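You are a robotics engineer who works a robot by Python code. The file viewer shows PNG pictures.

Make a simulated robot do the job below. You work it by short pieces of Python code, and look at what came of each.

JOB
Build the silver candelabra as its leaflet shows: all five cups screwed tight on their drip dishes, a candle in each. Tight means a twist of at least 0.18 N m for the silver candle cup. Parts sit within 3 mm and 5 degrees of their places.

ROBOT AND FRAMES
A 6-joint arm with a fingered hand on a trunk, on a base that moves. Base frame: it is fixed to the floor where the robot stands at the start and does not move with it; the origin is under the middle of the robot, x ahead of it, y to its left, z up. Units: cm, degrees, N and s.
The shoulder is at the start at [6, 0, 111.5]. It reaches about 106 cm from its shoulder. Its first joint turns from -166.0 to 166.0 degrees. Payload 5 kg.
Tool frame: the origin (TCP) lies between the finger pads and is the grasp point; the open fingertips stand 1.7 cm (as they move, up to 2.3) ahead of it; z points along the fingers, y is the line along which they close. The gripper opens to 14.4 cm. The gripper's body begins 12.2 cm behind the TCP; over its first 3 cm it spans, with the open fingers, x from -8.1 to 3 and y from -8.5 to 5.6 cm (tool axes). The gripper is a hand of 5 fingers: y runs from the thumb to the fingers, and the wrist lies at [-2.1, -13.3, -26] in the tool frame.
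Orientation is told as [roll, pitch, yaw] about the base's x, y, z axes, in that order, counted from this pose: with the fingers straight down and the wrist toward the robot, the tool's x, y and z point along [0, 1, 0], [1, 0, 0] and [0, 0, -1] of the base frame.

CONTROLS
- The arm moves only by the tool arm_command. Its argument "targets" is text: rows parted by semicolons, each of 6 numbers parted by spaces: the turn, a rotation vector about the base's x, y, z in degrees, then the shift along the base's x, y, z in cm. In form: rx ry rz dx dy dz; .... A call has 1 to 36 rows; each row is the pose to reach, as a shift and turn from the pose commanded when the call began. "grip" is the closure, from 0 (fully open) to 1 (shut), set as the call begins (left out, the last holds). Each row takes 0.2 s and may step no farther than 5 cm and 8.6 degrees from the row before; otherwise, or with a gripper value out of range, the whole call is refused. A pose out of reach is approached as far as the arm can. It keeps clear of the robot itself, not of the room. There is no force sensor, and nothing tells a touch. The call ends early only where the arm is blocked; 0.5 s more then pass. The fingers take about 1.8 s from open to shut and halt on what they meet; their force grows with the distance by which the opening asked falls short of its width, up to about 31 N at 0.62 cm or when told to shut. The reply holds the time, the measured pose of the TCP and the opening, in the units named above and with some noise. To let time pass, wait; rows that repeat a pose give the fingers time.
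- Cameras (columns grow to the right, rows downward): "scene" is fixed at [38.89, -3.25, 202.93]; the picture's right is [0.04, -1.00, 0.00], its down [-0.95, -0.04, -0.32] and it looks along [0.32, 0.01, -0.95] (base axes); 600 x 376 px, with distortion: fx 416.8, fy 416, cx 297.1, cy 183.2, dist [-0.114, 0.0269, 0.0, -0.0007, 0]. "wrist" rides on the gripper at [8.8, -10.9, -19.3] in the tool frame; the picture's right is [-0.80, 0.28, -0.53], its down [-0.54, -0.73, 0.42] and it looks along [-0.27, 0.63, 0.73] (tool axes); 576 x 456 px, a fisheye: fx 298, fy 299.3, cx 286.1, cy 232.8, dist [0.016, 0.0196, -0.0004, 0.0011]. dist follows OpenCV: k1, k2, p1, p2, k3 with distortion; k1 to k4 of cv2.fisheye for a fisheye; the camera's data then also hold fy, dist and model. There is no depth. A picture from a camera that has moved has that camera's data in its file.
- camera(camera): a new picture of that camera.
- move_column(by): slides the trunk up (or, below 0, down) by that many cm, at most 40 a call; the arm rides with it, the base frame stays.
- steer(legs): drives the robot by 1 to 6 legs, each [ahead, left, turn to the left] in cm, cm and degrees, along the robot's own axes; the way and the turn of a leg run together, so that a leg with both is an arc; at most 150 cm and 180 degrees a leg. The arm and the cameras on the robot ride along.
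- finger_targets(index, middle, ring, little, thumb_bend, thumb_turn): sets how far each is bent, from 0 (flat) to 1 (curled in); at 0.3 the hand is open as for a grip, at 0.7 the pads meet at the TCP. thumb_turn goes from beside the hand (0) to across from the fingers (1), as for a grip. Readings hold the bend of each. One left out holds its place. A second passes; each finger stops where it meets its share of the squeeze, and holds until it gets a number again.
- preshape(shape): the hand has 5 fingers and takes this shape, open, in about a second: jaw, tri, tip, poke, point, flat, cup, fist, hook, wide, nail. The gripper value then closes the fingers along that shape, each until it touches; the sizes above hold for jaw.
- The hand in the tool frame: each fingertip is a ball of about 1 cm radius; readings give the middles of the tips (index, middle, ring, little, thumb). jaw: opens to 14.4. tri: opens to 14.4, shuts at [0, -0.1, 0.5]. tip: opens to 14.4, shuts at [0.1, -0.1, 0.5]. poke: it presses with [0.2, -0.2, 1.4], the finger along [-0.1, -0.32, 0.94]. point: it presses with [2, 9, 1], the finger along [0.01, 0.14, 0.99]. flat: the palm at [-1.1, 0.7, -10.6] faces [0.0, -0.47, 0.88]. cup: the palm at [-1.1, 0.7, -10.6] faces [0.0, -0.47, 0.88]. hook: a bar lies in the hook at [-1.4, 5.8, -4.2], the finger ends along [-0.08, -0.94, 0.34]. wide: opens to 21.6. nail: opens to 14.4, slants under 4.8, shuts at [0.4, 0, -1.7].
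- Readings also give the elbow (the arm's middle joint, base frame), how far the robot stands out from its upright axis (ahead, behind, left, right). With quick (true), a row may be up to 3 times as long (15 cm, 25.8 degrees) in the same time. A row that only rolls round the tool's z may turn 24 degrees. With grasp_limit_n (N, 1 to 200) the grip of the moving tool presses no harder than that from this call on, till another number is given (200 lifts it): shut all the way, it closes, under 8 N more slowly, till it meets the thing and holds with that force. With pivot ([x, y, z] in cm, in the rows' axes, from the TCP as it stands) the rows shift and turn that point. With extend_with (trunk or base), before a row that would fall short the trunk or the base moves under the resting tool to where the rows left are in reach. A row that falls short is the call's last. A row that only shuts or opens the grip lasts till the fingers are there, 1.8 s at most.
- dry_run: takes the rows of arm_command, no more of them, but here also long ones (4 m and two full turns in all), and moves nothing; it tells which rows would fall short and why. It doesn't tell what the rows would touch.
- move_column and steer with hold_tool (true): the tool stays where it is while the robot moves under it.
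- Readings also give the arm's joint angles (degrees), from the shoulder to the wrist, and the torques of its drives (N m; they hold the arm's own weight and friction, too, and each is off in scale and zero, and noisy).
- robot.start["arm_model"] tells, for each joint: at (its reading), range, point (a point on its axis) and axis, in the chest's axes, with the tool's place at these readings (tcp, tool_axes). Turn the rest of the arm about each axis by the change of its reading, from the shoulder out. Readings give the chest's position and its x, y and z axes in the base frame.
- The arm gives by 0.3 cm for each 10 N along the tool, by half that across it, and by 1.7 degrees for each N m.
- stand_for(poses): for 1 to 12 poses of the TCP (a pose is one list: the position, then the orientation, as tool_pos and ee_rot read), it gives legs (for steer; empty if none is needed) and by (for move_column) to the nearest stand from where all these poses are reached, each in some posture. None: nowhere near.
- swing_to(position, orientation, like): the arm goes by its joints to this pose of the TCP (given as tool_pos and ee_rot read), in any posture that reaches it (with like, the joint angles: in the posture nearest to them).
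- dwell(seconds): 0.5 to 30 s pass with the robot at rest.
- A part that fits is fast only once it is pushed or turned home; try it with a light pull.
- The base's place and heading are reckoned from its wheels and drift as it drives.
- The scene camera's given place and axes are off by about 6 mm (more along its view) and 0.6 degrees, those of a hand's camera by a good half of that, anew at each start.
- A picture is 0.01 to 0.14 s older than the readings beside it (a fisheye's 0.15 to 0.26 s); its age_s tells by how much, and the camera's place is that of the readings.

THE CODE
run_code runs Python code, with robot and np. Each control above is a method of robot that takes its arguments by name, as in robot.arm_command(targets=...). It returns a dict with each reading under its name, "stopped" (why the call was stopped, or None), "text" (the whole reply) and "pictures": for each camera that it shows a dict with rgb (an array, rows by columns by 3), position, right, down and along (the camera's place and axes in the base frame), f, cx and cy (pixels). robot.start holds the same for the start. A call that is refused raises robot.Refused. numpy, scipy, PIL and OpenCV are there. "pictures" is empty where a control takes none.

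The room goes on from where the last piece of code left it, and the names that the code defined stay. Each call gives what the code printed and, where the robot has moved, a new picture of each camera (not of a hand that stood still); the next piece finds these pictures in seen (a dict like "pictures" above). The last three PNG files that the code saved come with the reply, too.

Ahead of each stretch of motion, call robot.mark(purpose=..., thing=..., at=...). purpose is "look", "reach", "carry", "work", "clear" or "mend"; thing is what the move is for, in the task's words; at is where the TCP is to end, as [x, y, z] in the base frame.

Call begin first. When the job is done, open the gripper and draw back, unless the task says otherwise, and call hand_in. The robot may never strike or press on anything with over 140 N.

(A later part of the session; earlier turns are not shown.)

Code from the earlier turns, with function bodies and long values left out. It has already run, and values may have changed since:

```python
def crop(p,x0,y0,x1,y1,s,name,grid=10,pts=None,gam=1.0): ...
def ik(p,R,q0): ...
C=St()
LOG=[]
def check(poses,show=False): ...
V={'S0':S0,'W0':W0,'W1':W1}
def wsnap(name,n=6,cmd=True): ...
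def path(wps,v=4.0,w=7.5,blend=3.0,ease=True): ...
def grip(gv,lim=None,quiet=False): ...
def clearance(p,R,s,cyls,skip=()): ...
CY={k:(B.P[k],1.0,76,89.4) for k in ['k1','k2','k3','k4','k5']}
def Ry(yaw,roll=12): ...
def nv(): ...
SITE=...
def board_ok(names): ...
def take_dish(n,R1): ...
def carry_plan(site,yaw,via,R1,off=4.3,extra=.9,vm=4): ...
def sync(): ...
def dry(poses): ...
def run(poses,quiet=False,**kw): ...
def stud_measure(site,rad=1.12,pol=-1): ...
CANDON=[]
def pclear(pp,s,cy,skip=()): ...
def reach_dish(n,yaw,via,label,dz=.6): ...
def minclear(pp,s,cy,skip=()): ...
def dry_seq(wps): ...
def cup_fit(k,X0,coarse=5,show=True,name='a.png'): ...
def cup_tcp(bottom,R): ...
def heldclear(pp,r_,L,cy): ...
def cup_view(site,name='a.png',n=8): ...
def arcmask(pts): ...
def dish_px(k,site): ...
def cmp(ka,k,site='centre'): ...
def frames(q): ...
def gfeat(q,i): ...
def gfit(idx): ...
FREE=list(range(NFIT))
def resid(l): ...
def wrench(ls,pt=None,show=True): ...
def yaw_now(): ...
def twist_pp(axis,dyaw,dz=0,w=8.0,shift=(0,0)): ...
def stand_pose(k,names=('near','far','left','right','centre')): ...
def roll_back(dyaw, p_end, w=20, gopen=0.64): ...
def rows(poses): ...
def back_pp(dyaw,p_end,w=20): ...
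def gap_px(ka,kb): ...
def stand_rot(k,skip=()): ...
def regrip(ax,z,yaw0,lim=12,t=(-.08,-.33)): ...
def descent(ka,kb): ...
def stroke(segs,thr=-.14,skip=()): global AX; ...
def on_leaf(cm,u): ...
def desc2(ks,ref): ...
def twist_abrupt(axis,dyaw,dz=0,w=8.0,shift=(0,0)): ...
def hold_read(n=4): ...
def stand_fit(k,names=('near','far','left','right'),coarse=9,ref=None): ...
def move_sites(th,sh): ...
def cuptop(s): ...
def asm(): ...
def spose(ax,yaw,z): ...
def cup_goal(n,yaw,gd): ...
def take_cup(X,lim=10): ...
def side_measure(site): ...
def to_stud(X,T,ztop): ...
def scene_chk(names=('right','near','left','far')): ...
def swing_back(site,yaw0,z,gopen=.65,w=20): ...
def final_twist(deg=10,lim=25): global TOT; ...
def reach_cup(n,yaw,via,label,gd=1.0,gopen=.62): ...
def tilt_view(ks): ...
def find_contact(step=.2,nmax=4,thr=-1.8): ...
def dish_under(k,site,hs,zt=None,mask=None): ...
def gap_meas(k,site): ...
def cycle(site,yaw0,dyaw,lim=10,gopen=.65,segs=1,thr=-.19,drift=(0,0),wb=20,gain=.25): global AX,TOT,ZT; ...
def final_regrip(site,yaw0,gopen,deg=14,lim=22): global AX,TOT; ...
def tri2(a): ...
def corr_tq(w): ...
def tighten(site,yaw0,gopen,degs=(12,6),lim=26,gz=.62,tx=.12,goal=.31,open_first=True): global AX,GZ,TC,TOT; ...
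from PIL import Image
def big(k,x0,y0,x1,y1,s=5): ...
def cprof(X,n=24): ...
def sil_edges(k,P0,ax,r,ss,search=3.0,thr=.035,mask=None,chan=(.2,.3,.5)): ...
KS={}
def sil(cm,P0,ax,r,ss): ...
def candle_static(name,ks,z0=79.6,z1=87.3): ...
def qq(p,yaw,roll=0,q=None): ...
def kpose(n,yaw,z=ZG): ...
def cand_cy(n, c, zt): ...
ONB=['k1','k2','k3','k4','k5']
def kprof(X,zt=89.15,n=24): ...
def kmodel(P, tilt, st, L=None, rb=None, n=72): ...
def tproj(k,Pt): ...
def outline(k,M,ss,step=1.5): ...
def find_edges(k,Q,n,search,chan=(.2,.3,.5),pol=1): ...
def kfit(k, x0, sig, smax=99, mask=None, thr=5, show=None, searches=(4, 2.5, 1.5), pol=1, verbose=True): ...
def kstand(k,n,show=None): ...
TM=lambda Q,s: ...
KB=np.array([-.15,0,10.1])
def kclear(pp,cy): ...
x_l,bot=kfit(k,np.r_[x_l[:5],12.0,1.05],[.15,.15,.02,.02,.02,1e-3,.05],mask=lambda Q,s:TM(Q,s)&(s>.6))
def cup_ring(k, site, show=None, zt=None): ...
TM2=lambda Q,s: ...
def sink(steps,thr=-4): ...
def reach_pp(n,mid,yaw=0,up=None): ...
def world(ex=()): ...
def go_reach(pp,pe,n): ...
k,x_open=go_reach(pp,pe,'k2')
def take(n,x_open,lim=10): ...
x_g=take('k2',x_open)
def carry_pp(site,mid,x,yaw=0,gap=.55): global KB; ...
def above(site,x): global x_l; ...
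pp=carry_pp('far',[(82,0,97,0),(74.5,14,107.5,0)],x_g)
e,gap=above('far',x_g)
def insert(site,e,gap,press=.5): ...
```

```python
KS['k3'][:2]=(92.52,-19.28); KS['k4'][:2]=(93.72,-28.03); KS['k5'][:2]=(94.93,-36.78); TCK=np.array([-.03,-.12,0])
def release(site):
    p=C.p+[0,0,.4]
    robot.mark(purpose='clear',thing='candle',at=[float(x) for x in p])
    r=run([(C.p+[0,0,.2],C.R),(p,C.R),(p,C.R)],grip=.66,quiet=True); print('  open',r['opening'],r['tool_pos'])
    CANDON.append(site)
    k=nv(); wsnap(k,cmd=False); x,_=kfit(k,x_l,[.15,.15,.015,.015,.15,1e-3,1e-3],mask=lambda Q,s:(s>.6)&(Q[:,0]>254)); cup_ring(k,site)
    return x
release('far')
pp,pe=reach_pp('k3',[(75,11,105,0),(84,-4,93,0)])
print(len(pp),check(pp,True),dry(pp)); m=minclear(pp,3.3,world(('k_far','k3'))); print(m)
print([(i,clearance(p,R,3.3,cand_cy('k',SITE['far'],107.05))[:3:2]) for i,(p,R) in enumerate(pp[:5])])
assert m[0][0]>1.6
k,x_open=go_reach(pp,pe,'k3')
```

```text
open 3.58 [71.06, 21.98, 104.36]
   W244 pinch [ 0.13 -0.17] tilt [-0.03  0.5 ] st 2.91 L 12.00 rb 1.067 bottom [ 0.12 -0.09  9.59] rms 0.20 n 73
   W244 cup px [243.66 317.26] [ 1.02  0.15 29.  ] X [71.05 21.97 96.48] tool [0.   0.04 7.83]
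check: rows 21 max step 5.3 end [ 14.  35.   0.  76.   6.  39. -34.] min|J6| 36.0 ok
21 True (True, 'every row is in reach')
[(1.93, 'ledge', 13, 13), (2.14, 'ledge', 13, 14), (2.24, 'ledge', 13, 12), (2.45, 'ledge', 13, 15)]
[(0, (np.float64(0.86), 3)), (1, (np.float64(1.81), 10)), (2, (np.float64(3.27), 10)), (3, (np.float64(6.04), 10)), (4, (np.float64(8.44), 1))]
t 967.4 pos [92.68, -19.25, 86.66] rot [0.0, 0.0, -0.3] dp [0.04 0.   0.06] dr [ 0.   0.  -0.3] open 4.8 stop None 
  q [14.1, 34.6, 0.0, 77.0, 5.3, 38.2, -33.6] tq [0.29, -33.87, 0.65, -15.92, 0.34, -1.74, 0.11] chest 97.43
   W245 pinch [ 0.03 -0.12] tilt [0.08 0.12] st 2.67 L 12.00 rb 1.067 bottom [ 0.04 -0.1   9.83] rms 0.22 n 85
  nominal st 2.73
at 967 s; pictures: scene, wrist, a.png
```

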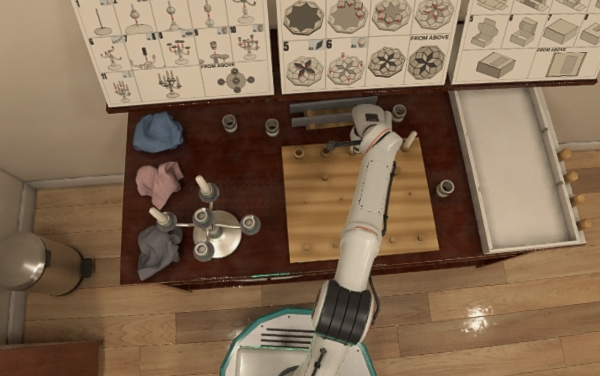

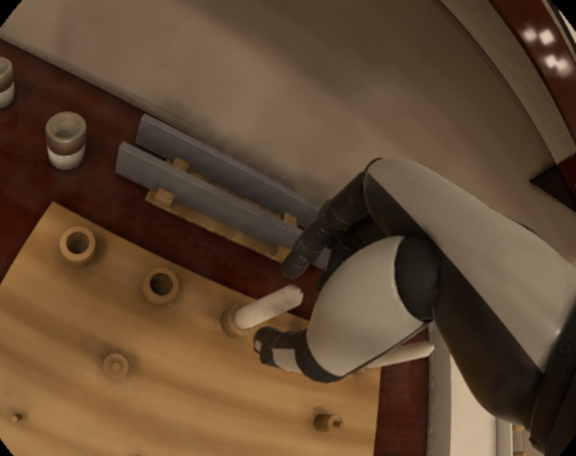

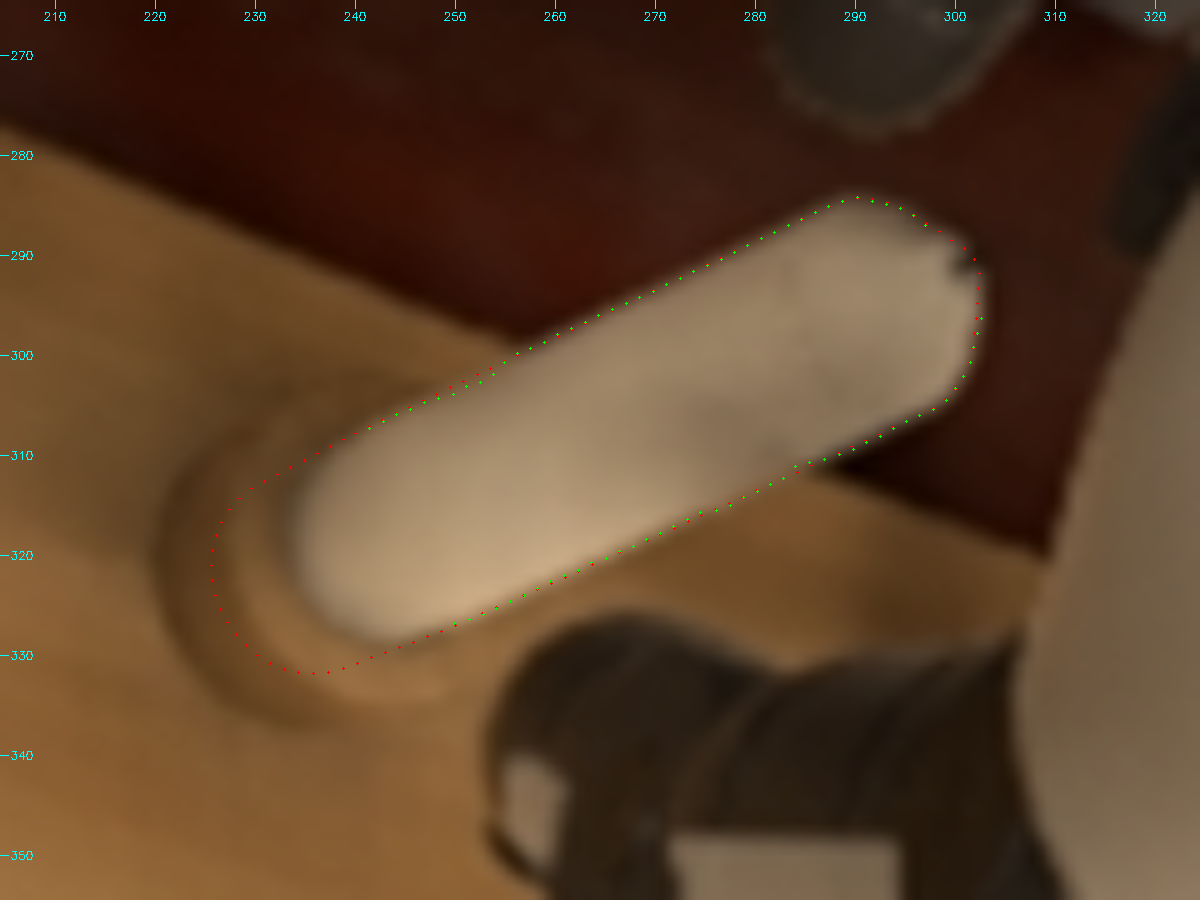

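```python
x_g=take('k3',x_open)
pp=carry_pp('near',[(80,-9,98,0),(65,9,107.8,0)],x_g)
q=C.q
out=[]
for p,R in pp:
    q,e_=ik(p,R,q); out.append(round(q[1]))
print(out)
```

```text
t 969.5 open 1.28 [0.24, 1.28, 0.6] [0.04, -2.02, 0.37]
  on cup: F [ 0.  -0.1 -0.3] Mz 0.009 +- 0.074 resid [ 0.25  0.25  0.11  0.    0.01 -0.02]
   W246 pinch [-0.13 -0.27] tilt [0.41 1.32] st 2.66 L 12.00 rb 1.067 bottom [-0.06 -0.06  9.83] rms 0.25 n 36
[[0.0, 0.0, 2.8], [-1.1, 0.4, 3.2], [-3.3, 1.6, 4.3], [-5.9, 4.0, 6.3]]
check: rows 24 max step 5.8 end [-46. -17.   0. 112. -50.  72.  35.] min|J6| 39.0 ok
24 True (True, 'every row is in reach')
[(2.09, 'ledge', 13, 2), (2.31, 'ledge', 13, 3), (2.74, 'ledge', 13, 4), (2.78, 'ledge', 13, 5)]
[(0.72, 'h3', 0), (2.11, 'h3', 1), (2.89, 'd_centre', 14), (3.22, 'c_right', 10), (3.36, 'c_right', 11)] [(0.37, 'c_near', 4), (0.37, 'c_near', 5), (0.4, 'c_near', 3), (0.55, 'c_near', 2), (0.96, 'c_near', 1)]
[35, 35, 34, 32, 27, 22, 16, 11, 6, 1, -3, -7, -10, -13, -15, -16, -17, -17, -17, -17, -17, -17, -17, -17]
at 970 s; pictures: scene, wrist, a.png
```

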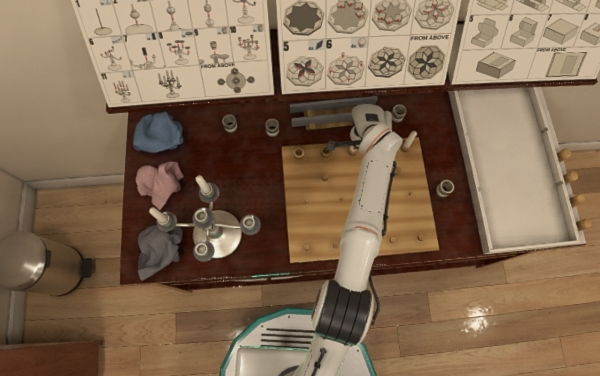

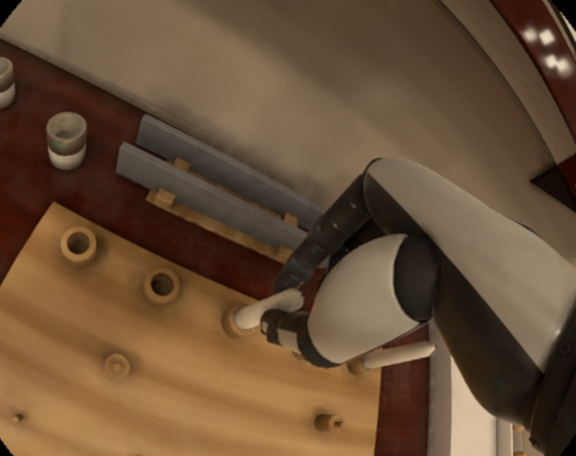

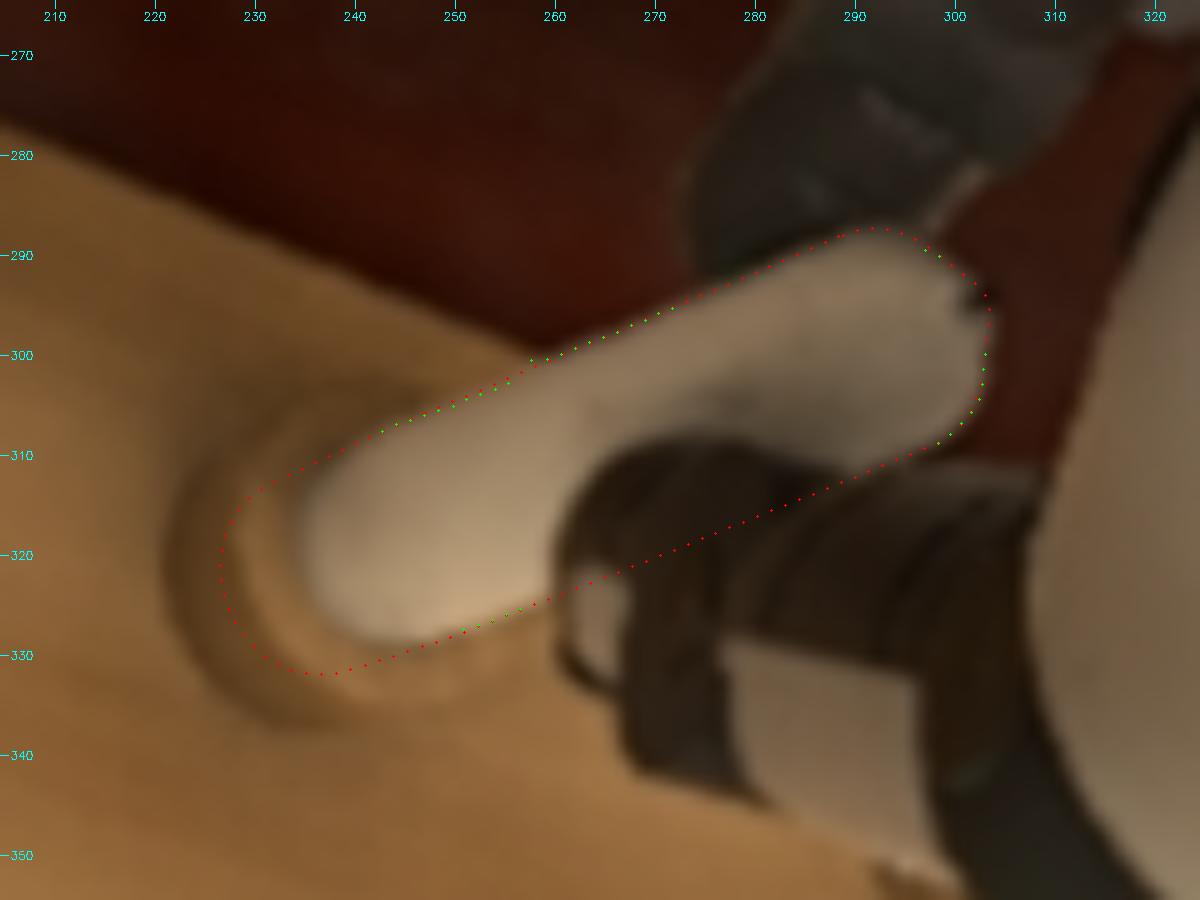

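```python
robot.mark(purpose='carry',thing='candle',at=[float(x) for x in pp[-1][0]-[0,0,2.7]])
r=run(pp); FREE.append(len(LOG)-1); w=wrench(LOG[-1:])
e,gap=above('near',x_g)
```

```text
t 974.9 pos [55.12, 21.56, 107.32] rot [-0.1, -0.1, -0.3] dp [-0.06  0.18  0.28] dr [-0.1 -0.1 -0.3] open 1.26 stop None 
  q [-47.0, -16.9, 0.0, 111.2, -50.5, 73.1, 35.8] tq [0.87, -13.17, -0.03, -15.99, -1.96, -1.83, 0.12] chest 97.55
  on cup: F [-0.1  0.1  0.2] Mz -0.018 +- 0.061 resid [ 0.01 -0.76  0.31  0.04 -0.05  0.05]
   W247 pinch [-0.09 -0.24] tilt [0.41 1.06] st 2.68 L 12.00 rb 1.067 bottom [-0.02 -0.07  9.82] rms 0.29 n 60
   W247 cup px [231.56 322.85] [ 1.01  0.11 37.  ] X [55.08 21.49 96.48] tool [ 0.08 -0.06 10.73]
  cup - foot [0.1 0. ] gap 0.61
at 975 s; pictures: scene, wrist, a.png, b.png
```

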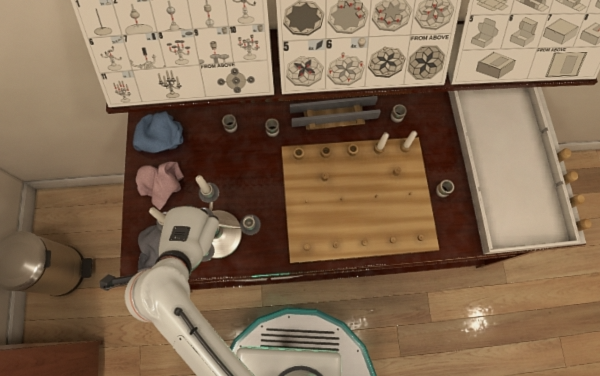

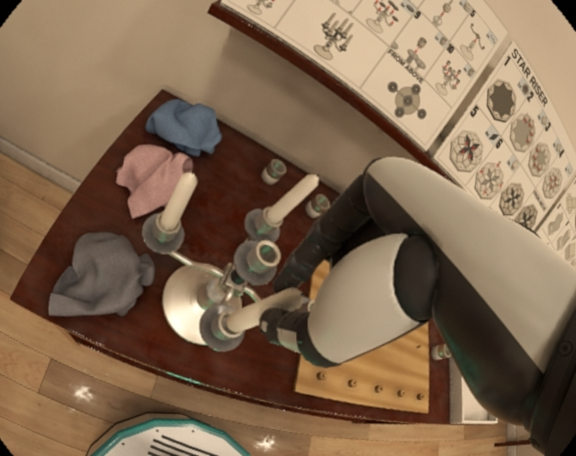

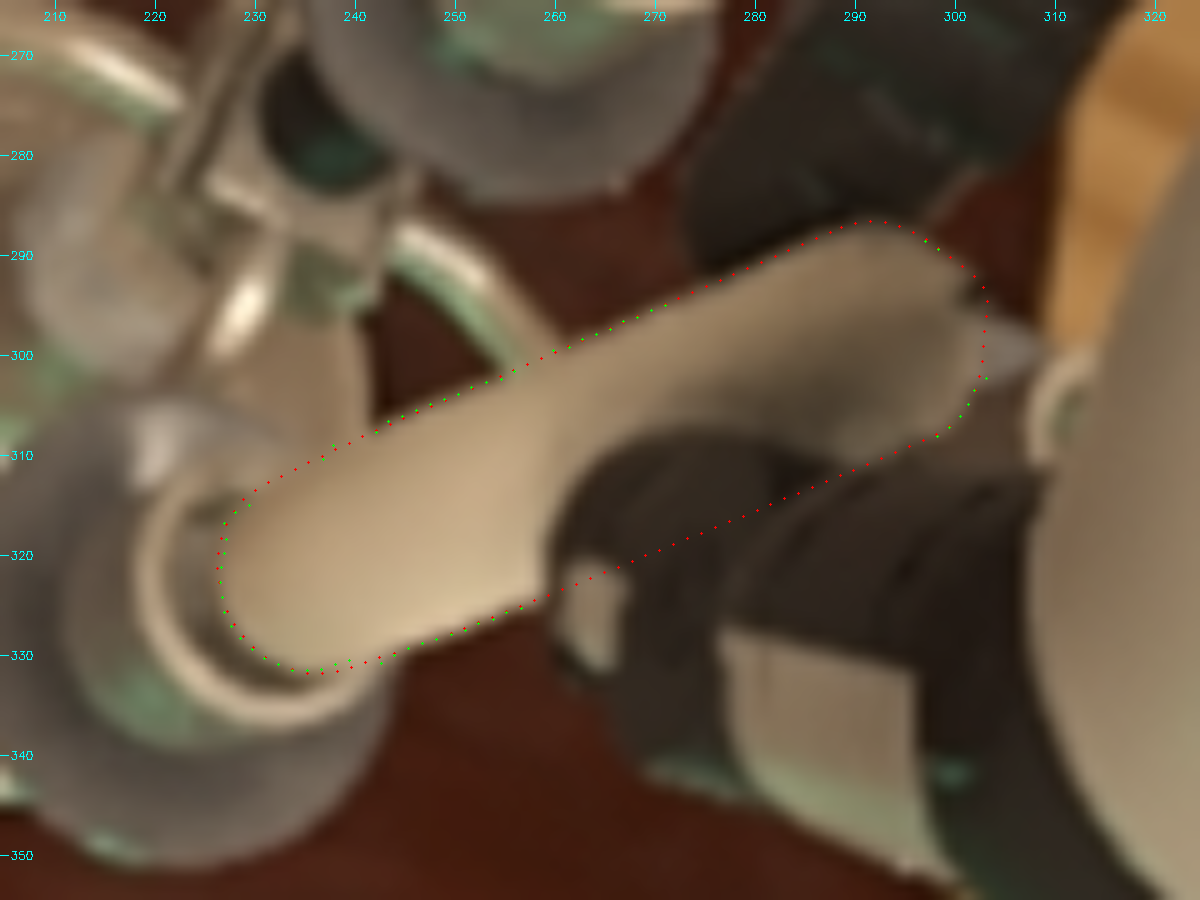

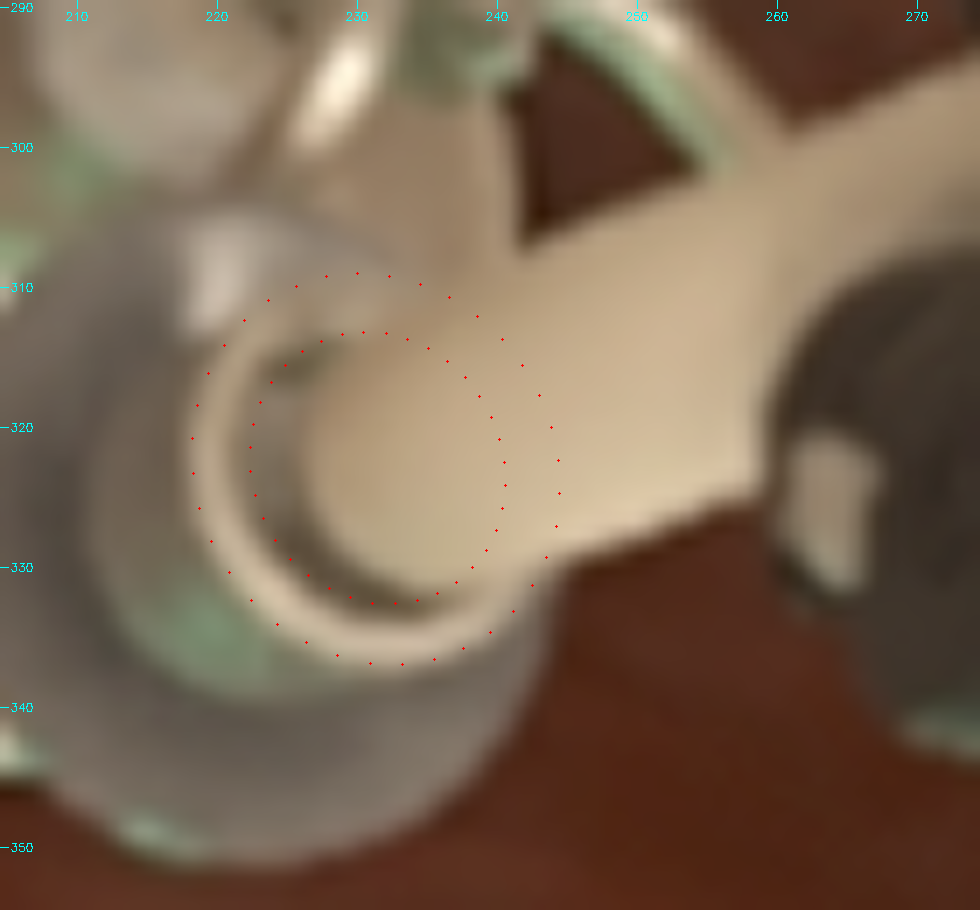

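```python
w=insert('near',e,gap,press=.6)
```

```text
entered z 105.78 (105.95) F [ 0.4  0.3 -0.4]
  seated z 103.77 (104.36) expected contact 104.47 F [-0.1 -0.3 -6.9] t 978.2
   W248 cup px [242.37 319.02] [ 1.02  0.16 25.  ] X [55.03 21.39 96.48] tool [ 0.05 -0.19  7.84]
   W248 pinch [-0.08 -0.25] tilt [0.4  0.91] st 2.76 L 12.00 rb 1.067 bottom [-0.01 -0.1   9.74] rms 0.18 n 24
  tip over cup top 10.10
at 978 s; pictures: scene, wrist, b.png
```

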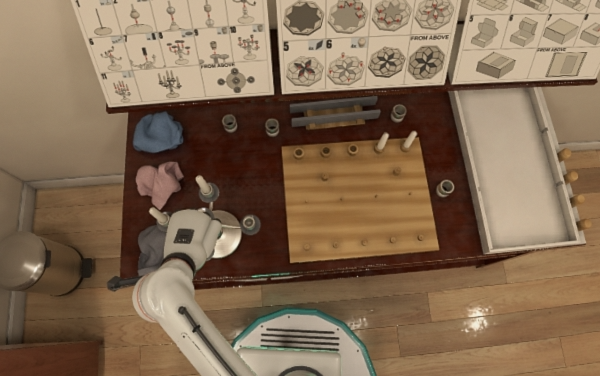

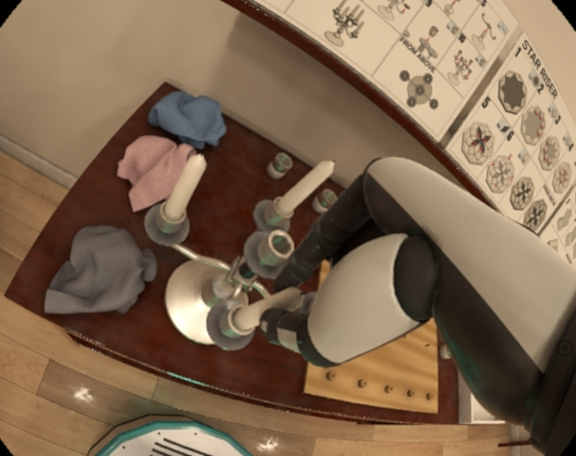

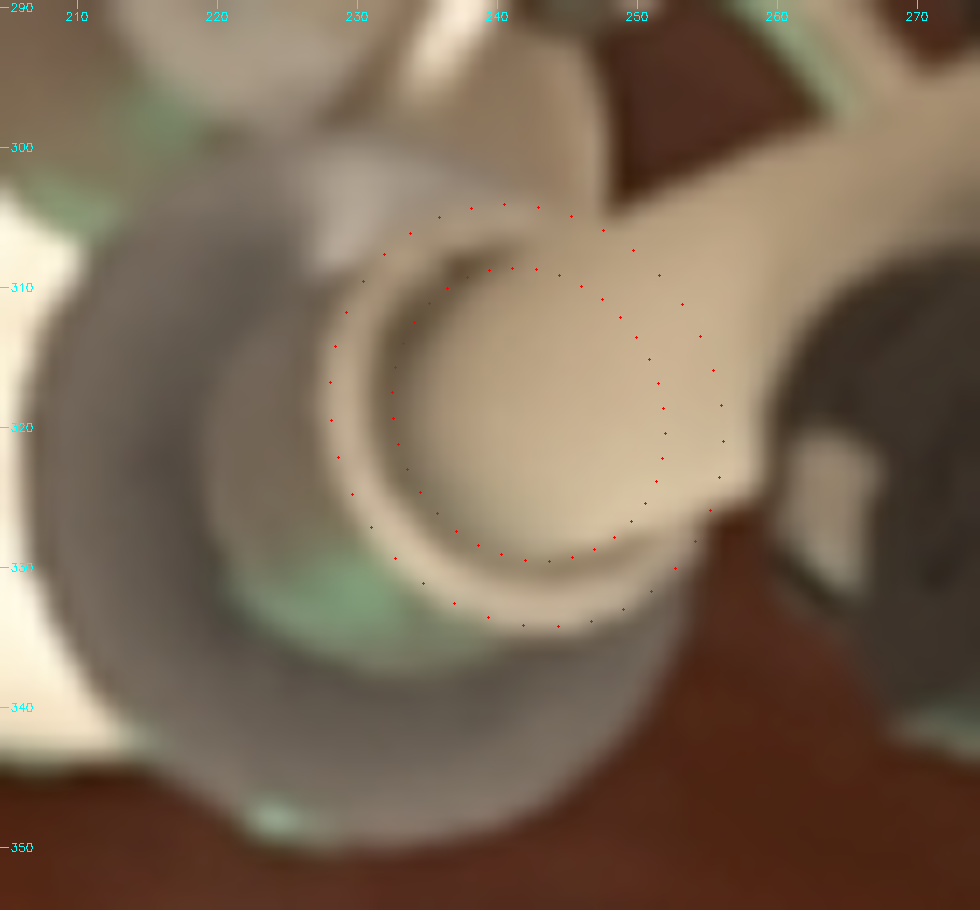

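```python
SITE['near'][:2]=(55.06,21.42)
release('near')
pp,pe=reach_pp('k4',[(61,10,106.5,0),(85,-14,93,0)])
print(len(pp),check(pp,True),dry(pp)); m=minclear(pp,3.3,world(('k_near','k4'))); print(m)
print([(i,clearance(p,R,3.3,cand_cy('k',SITE['near'],107.05))[:3:2]) for i,(p,R) in enumerate(pp[:5])])
assert m[0][0]>1.6
k,x_open=go_reach(pp,pe,'k4')
```

```text
open 3.63 [55.16, 21.32, 104.37]
   W249 pinch [ 0.13 -0.18] tilt [0.22 0.02] st 2.85 L 12.00 rb 1.067 bottom [ 0.16 -0.18  9.65] rms 0.21 n 56
   W249 cup px [242.72 318.14] [ 1.02  0.19 27.  ] X [55.15 21.44 96.48] tool [ 0.04 -0.07  7.87]
check: rows 25 max step 7.0 end [ 21.  42.   0.  65.   8.  46. -45.] min|J6| 39.0 ok
25 True (True, 'every row is in reach')
[(1.87, 'ledge', 13, 17), (2.08, 'ledge', 13, 18), (2.22, 'ledge', 13, 16), (2.38, 'ledge', 13, 19)]
[(0, (np.float64(0.74), 3)), (1, (np.float64(1.72), 10)), (2, (np.float64(3.02), 10)), (3, (np.float64(5.6), 10)), (4, (np.float64(8.69), 10))]
t 985.3 pos [93.82, -27.99, 86.62] rot [0.0, 0.0, -0.3] dp [-0.02  0.01  0.02] dr [ 0.   0.  -0.3] open 4.95 stop None 
  q [21.1, 41.4, 0.0, 66.1, 8.0, 45.2, -44.2] tq [0.89, -35.49, 0.25, -15.9, 0.75, -1.43, 0.08] chest 97.48
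   W250 pinch [-0.07 -0.11] tilt [0.12 0.1 ] st 2.78 L 12.00 rb 1.067 bottom [-0.05 -0.1   9.72] rms 0.21 n 84
  nominal st 2.73
at 985 s; pictures: scene, wrist, a.png
```

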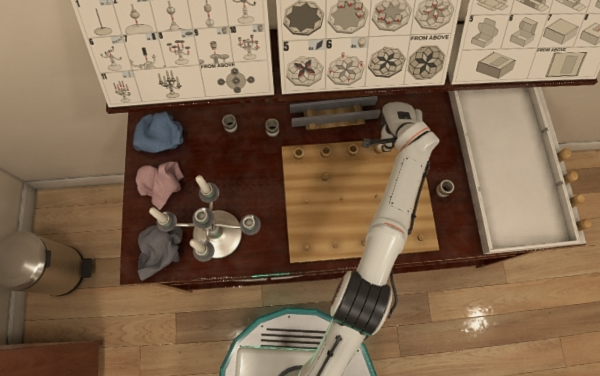

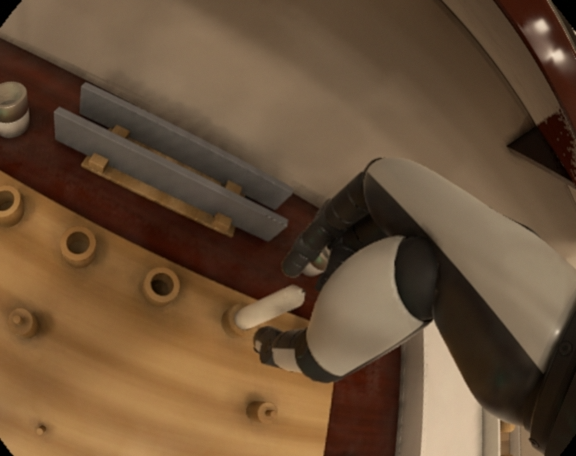

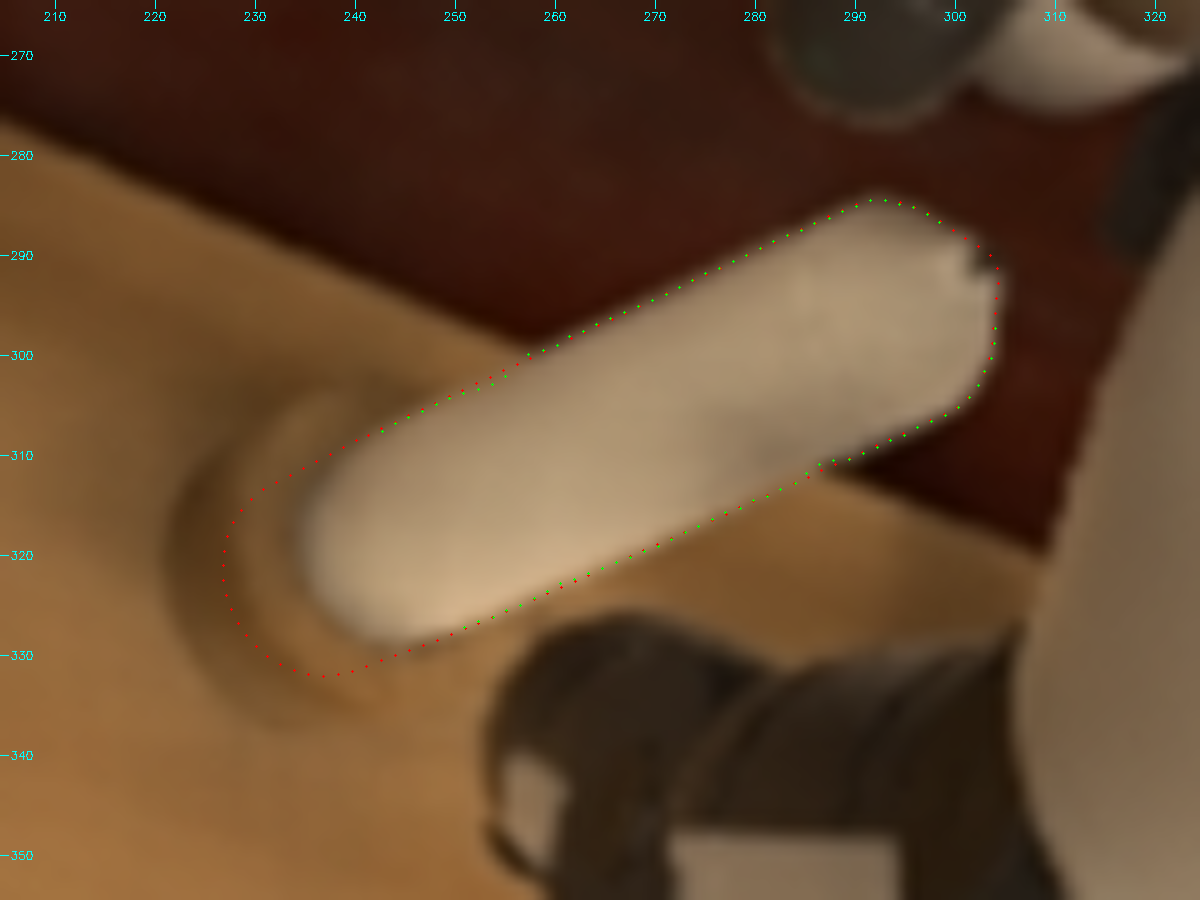

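```python
x_g=take('k4',x_open)
for yaw in (0,20,35,50):
    print(yaw,clearance(cuptop('centre')+[0,0,7.3],Ry(yaw,0),3.4,world()),clearance(cuptop('right')+[0,0,7.3],Ry(yaw,0),3.4,{**world(),**cand_cy('kc',SITE['centre'],110.5)}))
pp=carry_pp('centre',[(80,-14,99,8),(66,9,111,25)],x_g,yaw=30)
q=C.q
out=[]
for p,R in pp:
    q,e_=ik(p,R,q); out.append(round(q[1]))
print(out)
```

```text
t 987.4 open 1.07 [0.1, 1.27, 0.57] [-0.03, -2.03, 0.39]
  on cup: F [ 0.1  0.2 -0.1] Mz 0.053 +- 0.073 resid [-0.31 -0.28  0.33  0.03 -0.02 -0.03]
   W251 pinch [-0.08 -0.33] tilt [0.1  1.01] st 2.76 L 12.00 rb 1.067 bottom [-0.06 -0.16  9.74] rms 0.42 n 36
0 (np.float64(1.7), 'k_neart', 10) (np.float64(6.09), 'c_right', 0)
20 (np.float64(2.24), 'k_neart', 10) (np.float64(6.09), 'c_right', 0)
35 (np.float64(3.2), 'k_near', 10) (np.float64(6.09), 'c_right', 0)
50 (np.float64(3.5), 'k_fart', 6) (np.float64(5.16), 'kc', 2)
[[0.0, 0.0, 2.8], [-1.1, 0.4, 3.2], [-3.2, 1.7, 4.3], [-5.6, 4.4, 6.1]]
check: rows 25 max step 6.5 end [-29.  -9.   0.  99. -16.  61. -18.] min|J6| 47.0 ok
25 True (True, 'every row is in reach')
[(2.01, 'ledge', 13, 2), (2.24, 'ledge', 13, 3), (2.52, 'ledge', 13, 5), (2.64, 'ledge', 13, 4)]
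[(0.81, 'h4', 0), (2.16, 'h4', 1), (3.64, 'c_centre', 15), (4.69, 'd_centre', 15), (5.11, 'h3', 1)] [(0.37, 'c_centre', 4), (0.37, 'c_centre', 5), (0.4, 'c_centre', 3), (0.55, 'c_centre', 2), (0.96, 'c_centre', 1)]
[42, 42, 41, 39, 34, 28, 23, 17, 12, 8, 4, 0, -3, -6, -9, -11, -12, -11, -11, -10, -9, -9, -9, -9, -9]
at 987 s; pictures: scene, wrist, a.png
```

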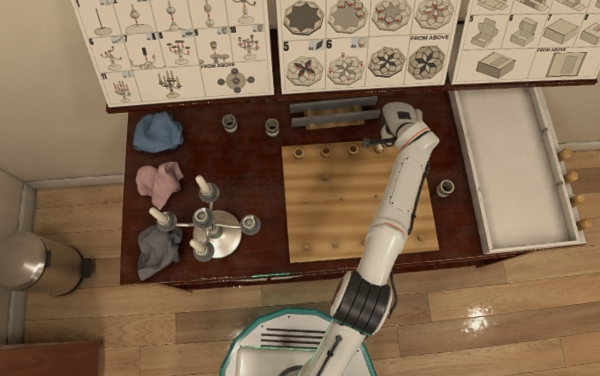

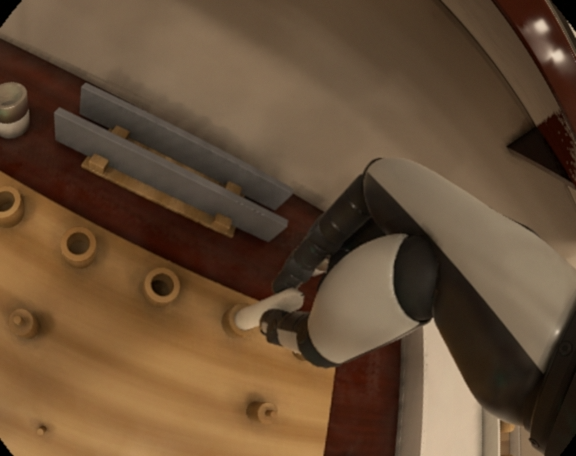

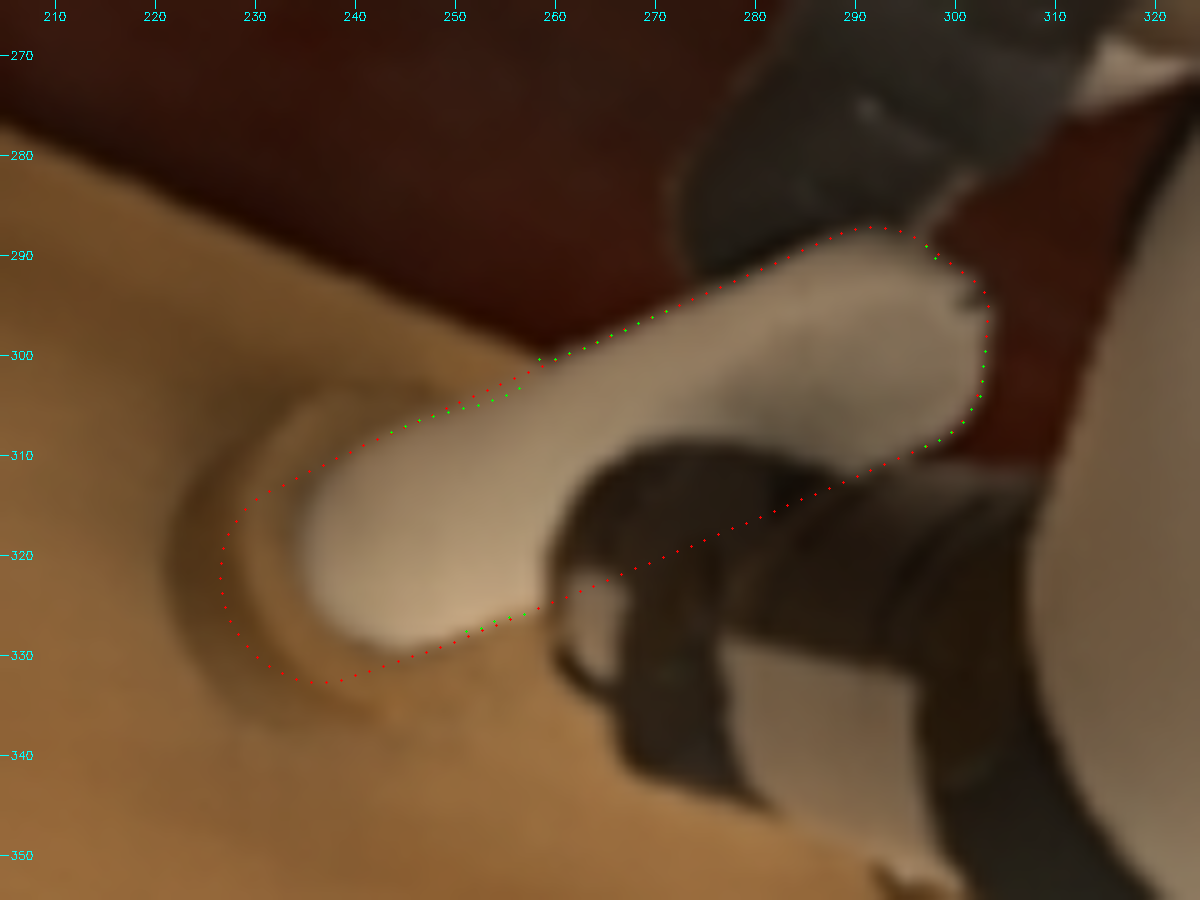

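```python
robot.mark(purpose='carry',thing='candle',at=[float(x) for x in pp[-1][0]-[0,0,2.7]])
r=run(pp); FREE.append(len(LOG)-1); w=wrench(LOG[-1:])
e,gap=above('centre',x_g)
```

```text
t 993.3 pos [63.19, 21.89, 110.39] rot [-0.1, 0.2, 29.5] dp [ 0.04 -0.02 -0.  ] dr [-0.2  0.1 -0.5] open 1.02 stop None 
  q [-29.3, -8.7, 0.0, 99.3, -16.4, 61.3, -16.7] tq [1.03, -17.1, 0.11, -16.31, -0.15, -1.9, 0.1] chest 97.54
  on cup: F [-0.6 -0.8 -0.1] Mz -0.076 +- 0.069 resid [ 0.16 -0.47  0.57 -0.1   0.16  0.03]
   W252 pinch [-0.02 -0.3 ] tilt [ 0.04 -0.26] st 2.75 L 12.00 rb 1.067 bottom [-0.02 -0.34  9.75] rms 0.26 n 65
   W252 cup px [232.89 323.29] [ 1.02  0.15 46.  ] X [63.03 21.79 99.93] tool [ 1.000e-02 -1.300e-01  1.046e+01]
  cup - foot [0.02 0.21] gap 0.41
at 993 s; pictures: scene, wrist, a.png, b.png
```

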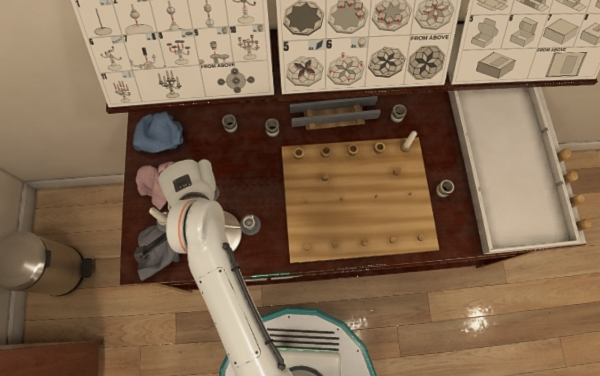

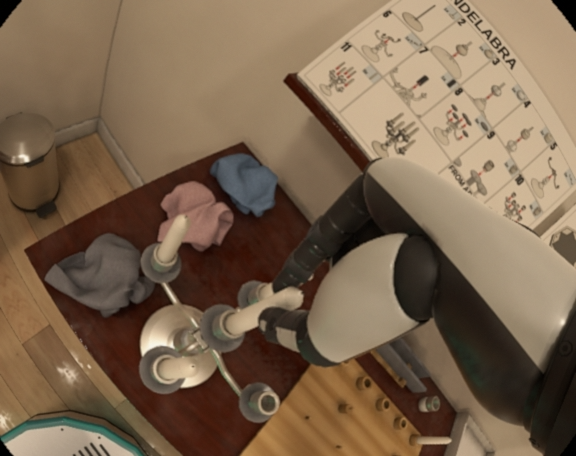

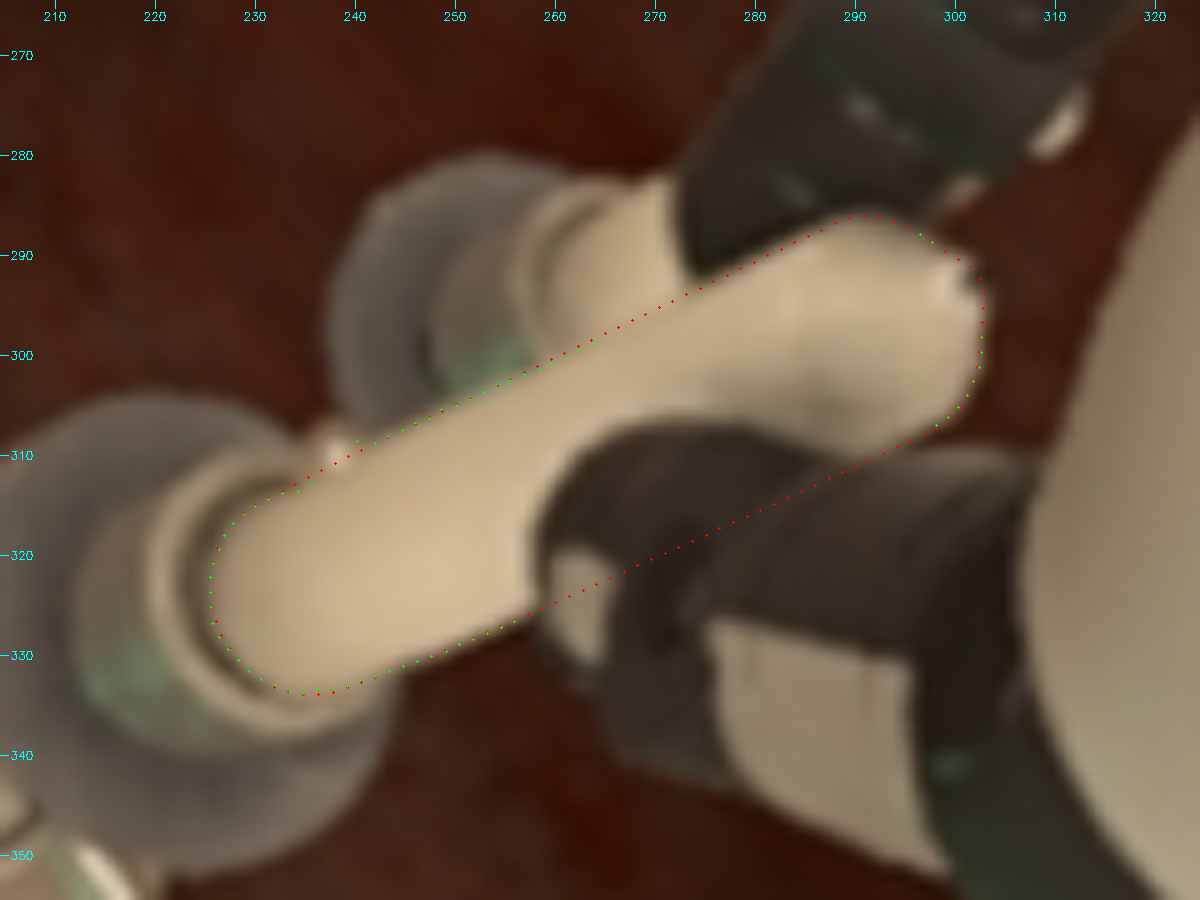

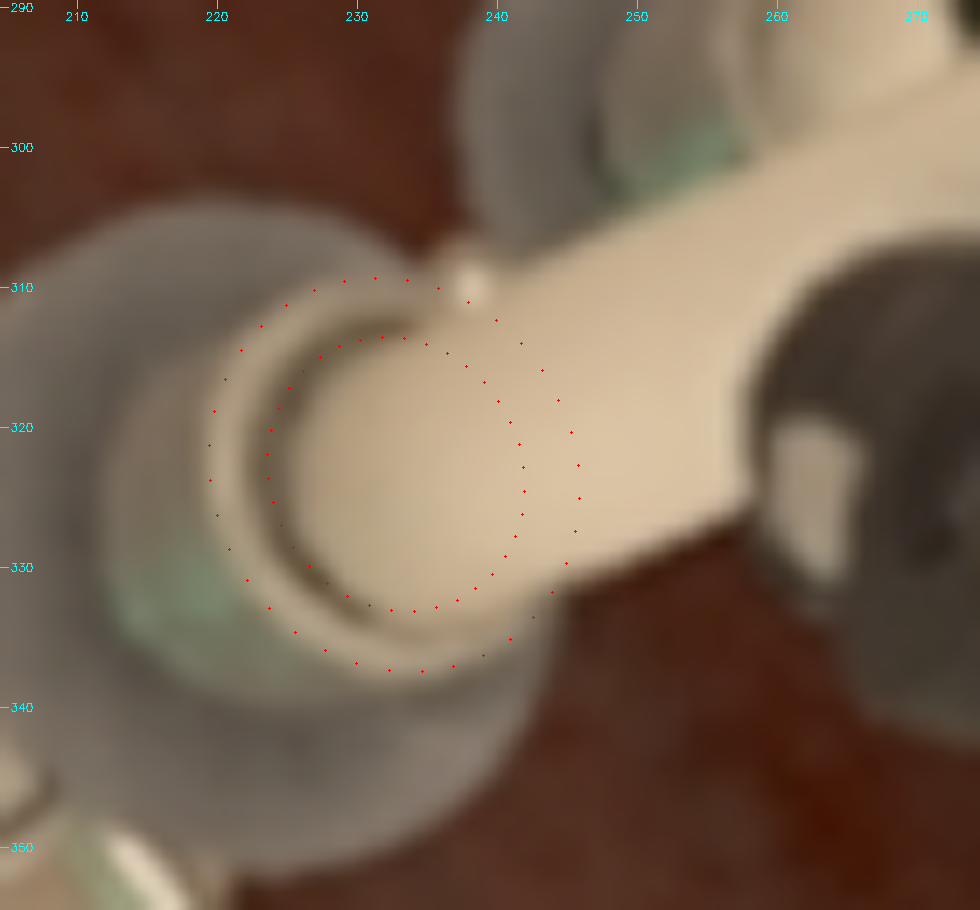

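```python
w=insert('centre',e*1.1,gap,press=.5)
```

```text
entered z 109.33 (109.43) F [-0.3 -0.1 -1.1]
  seated z 107.25 (107.76) expected contact 107.85 F [-0.2  0.3 -8. ] t 996.4
   W253 cup px [243.73 320.16] [ 1.02  0.19 29.  ] X [63.13 21.79 99.93] tool [-0.1  -0.25  7.77]
   W253 pinch [-0.06 -0.32] tilt [ 0.06 -0.37] st 2.79 L 12.00 rb 1.067 bottom [-0.05 -0.38  9.71] rms 0.23 n 26
  tip over cup top 10.06
at 996 s; pictures: scene, wrist, b.png
```

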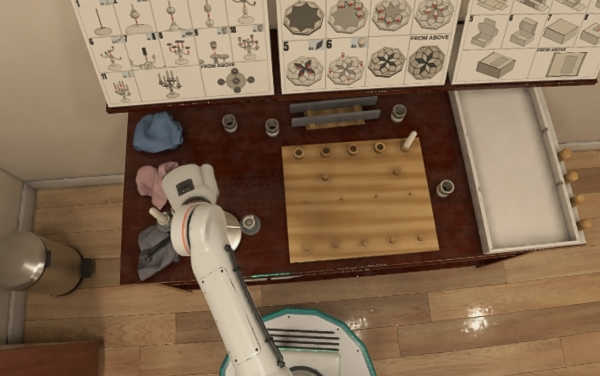

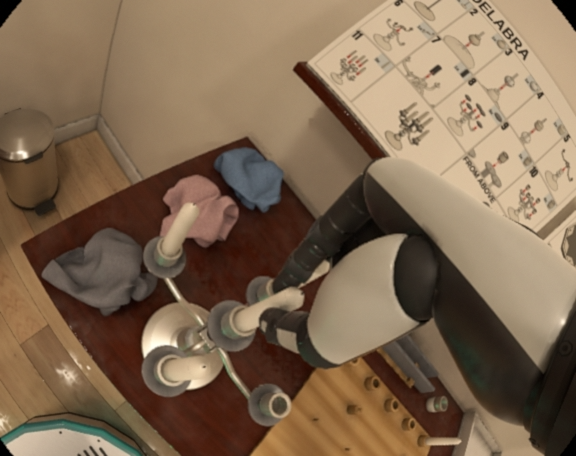

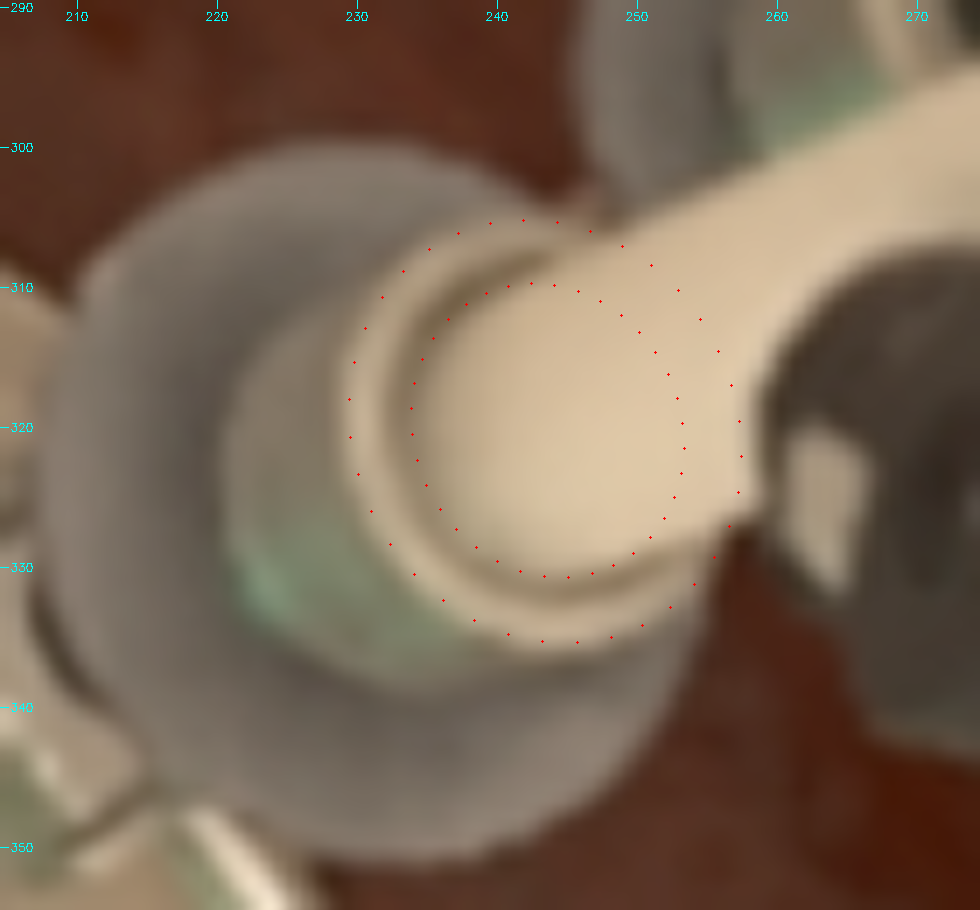

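```python
ims=[crop(V[k_],476,90,576,260,5,None,grid=20,gam=.7) for k_ in ('W240','W245','W250')]
Image.fromarray(np.hstack(ims)).save('a.png')
```

```text
at 996 s; pictures: a.png
```

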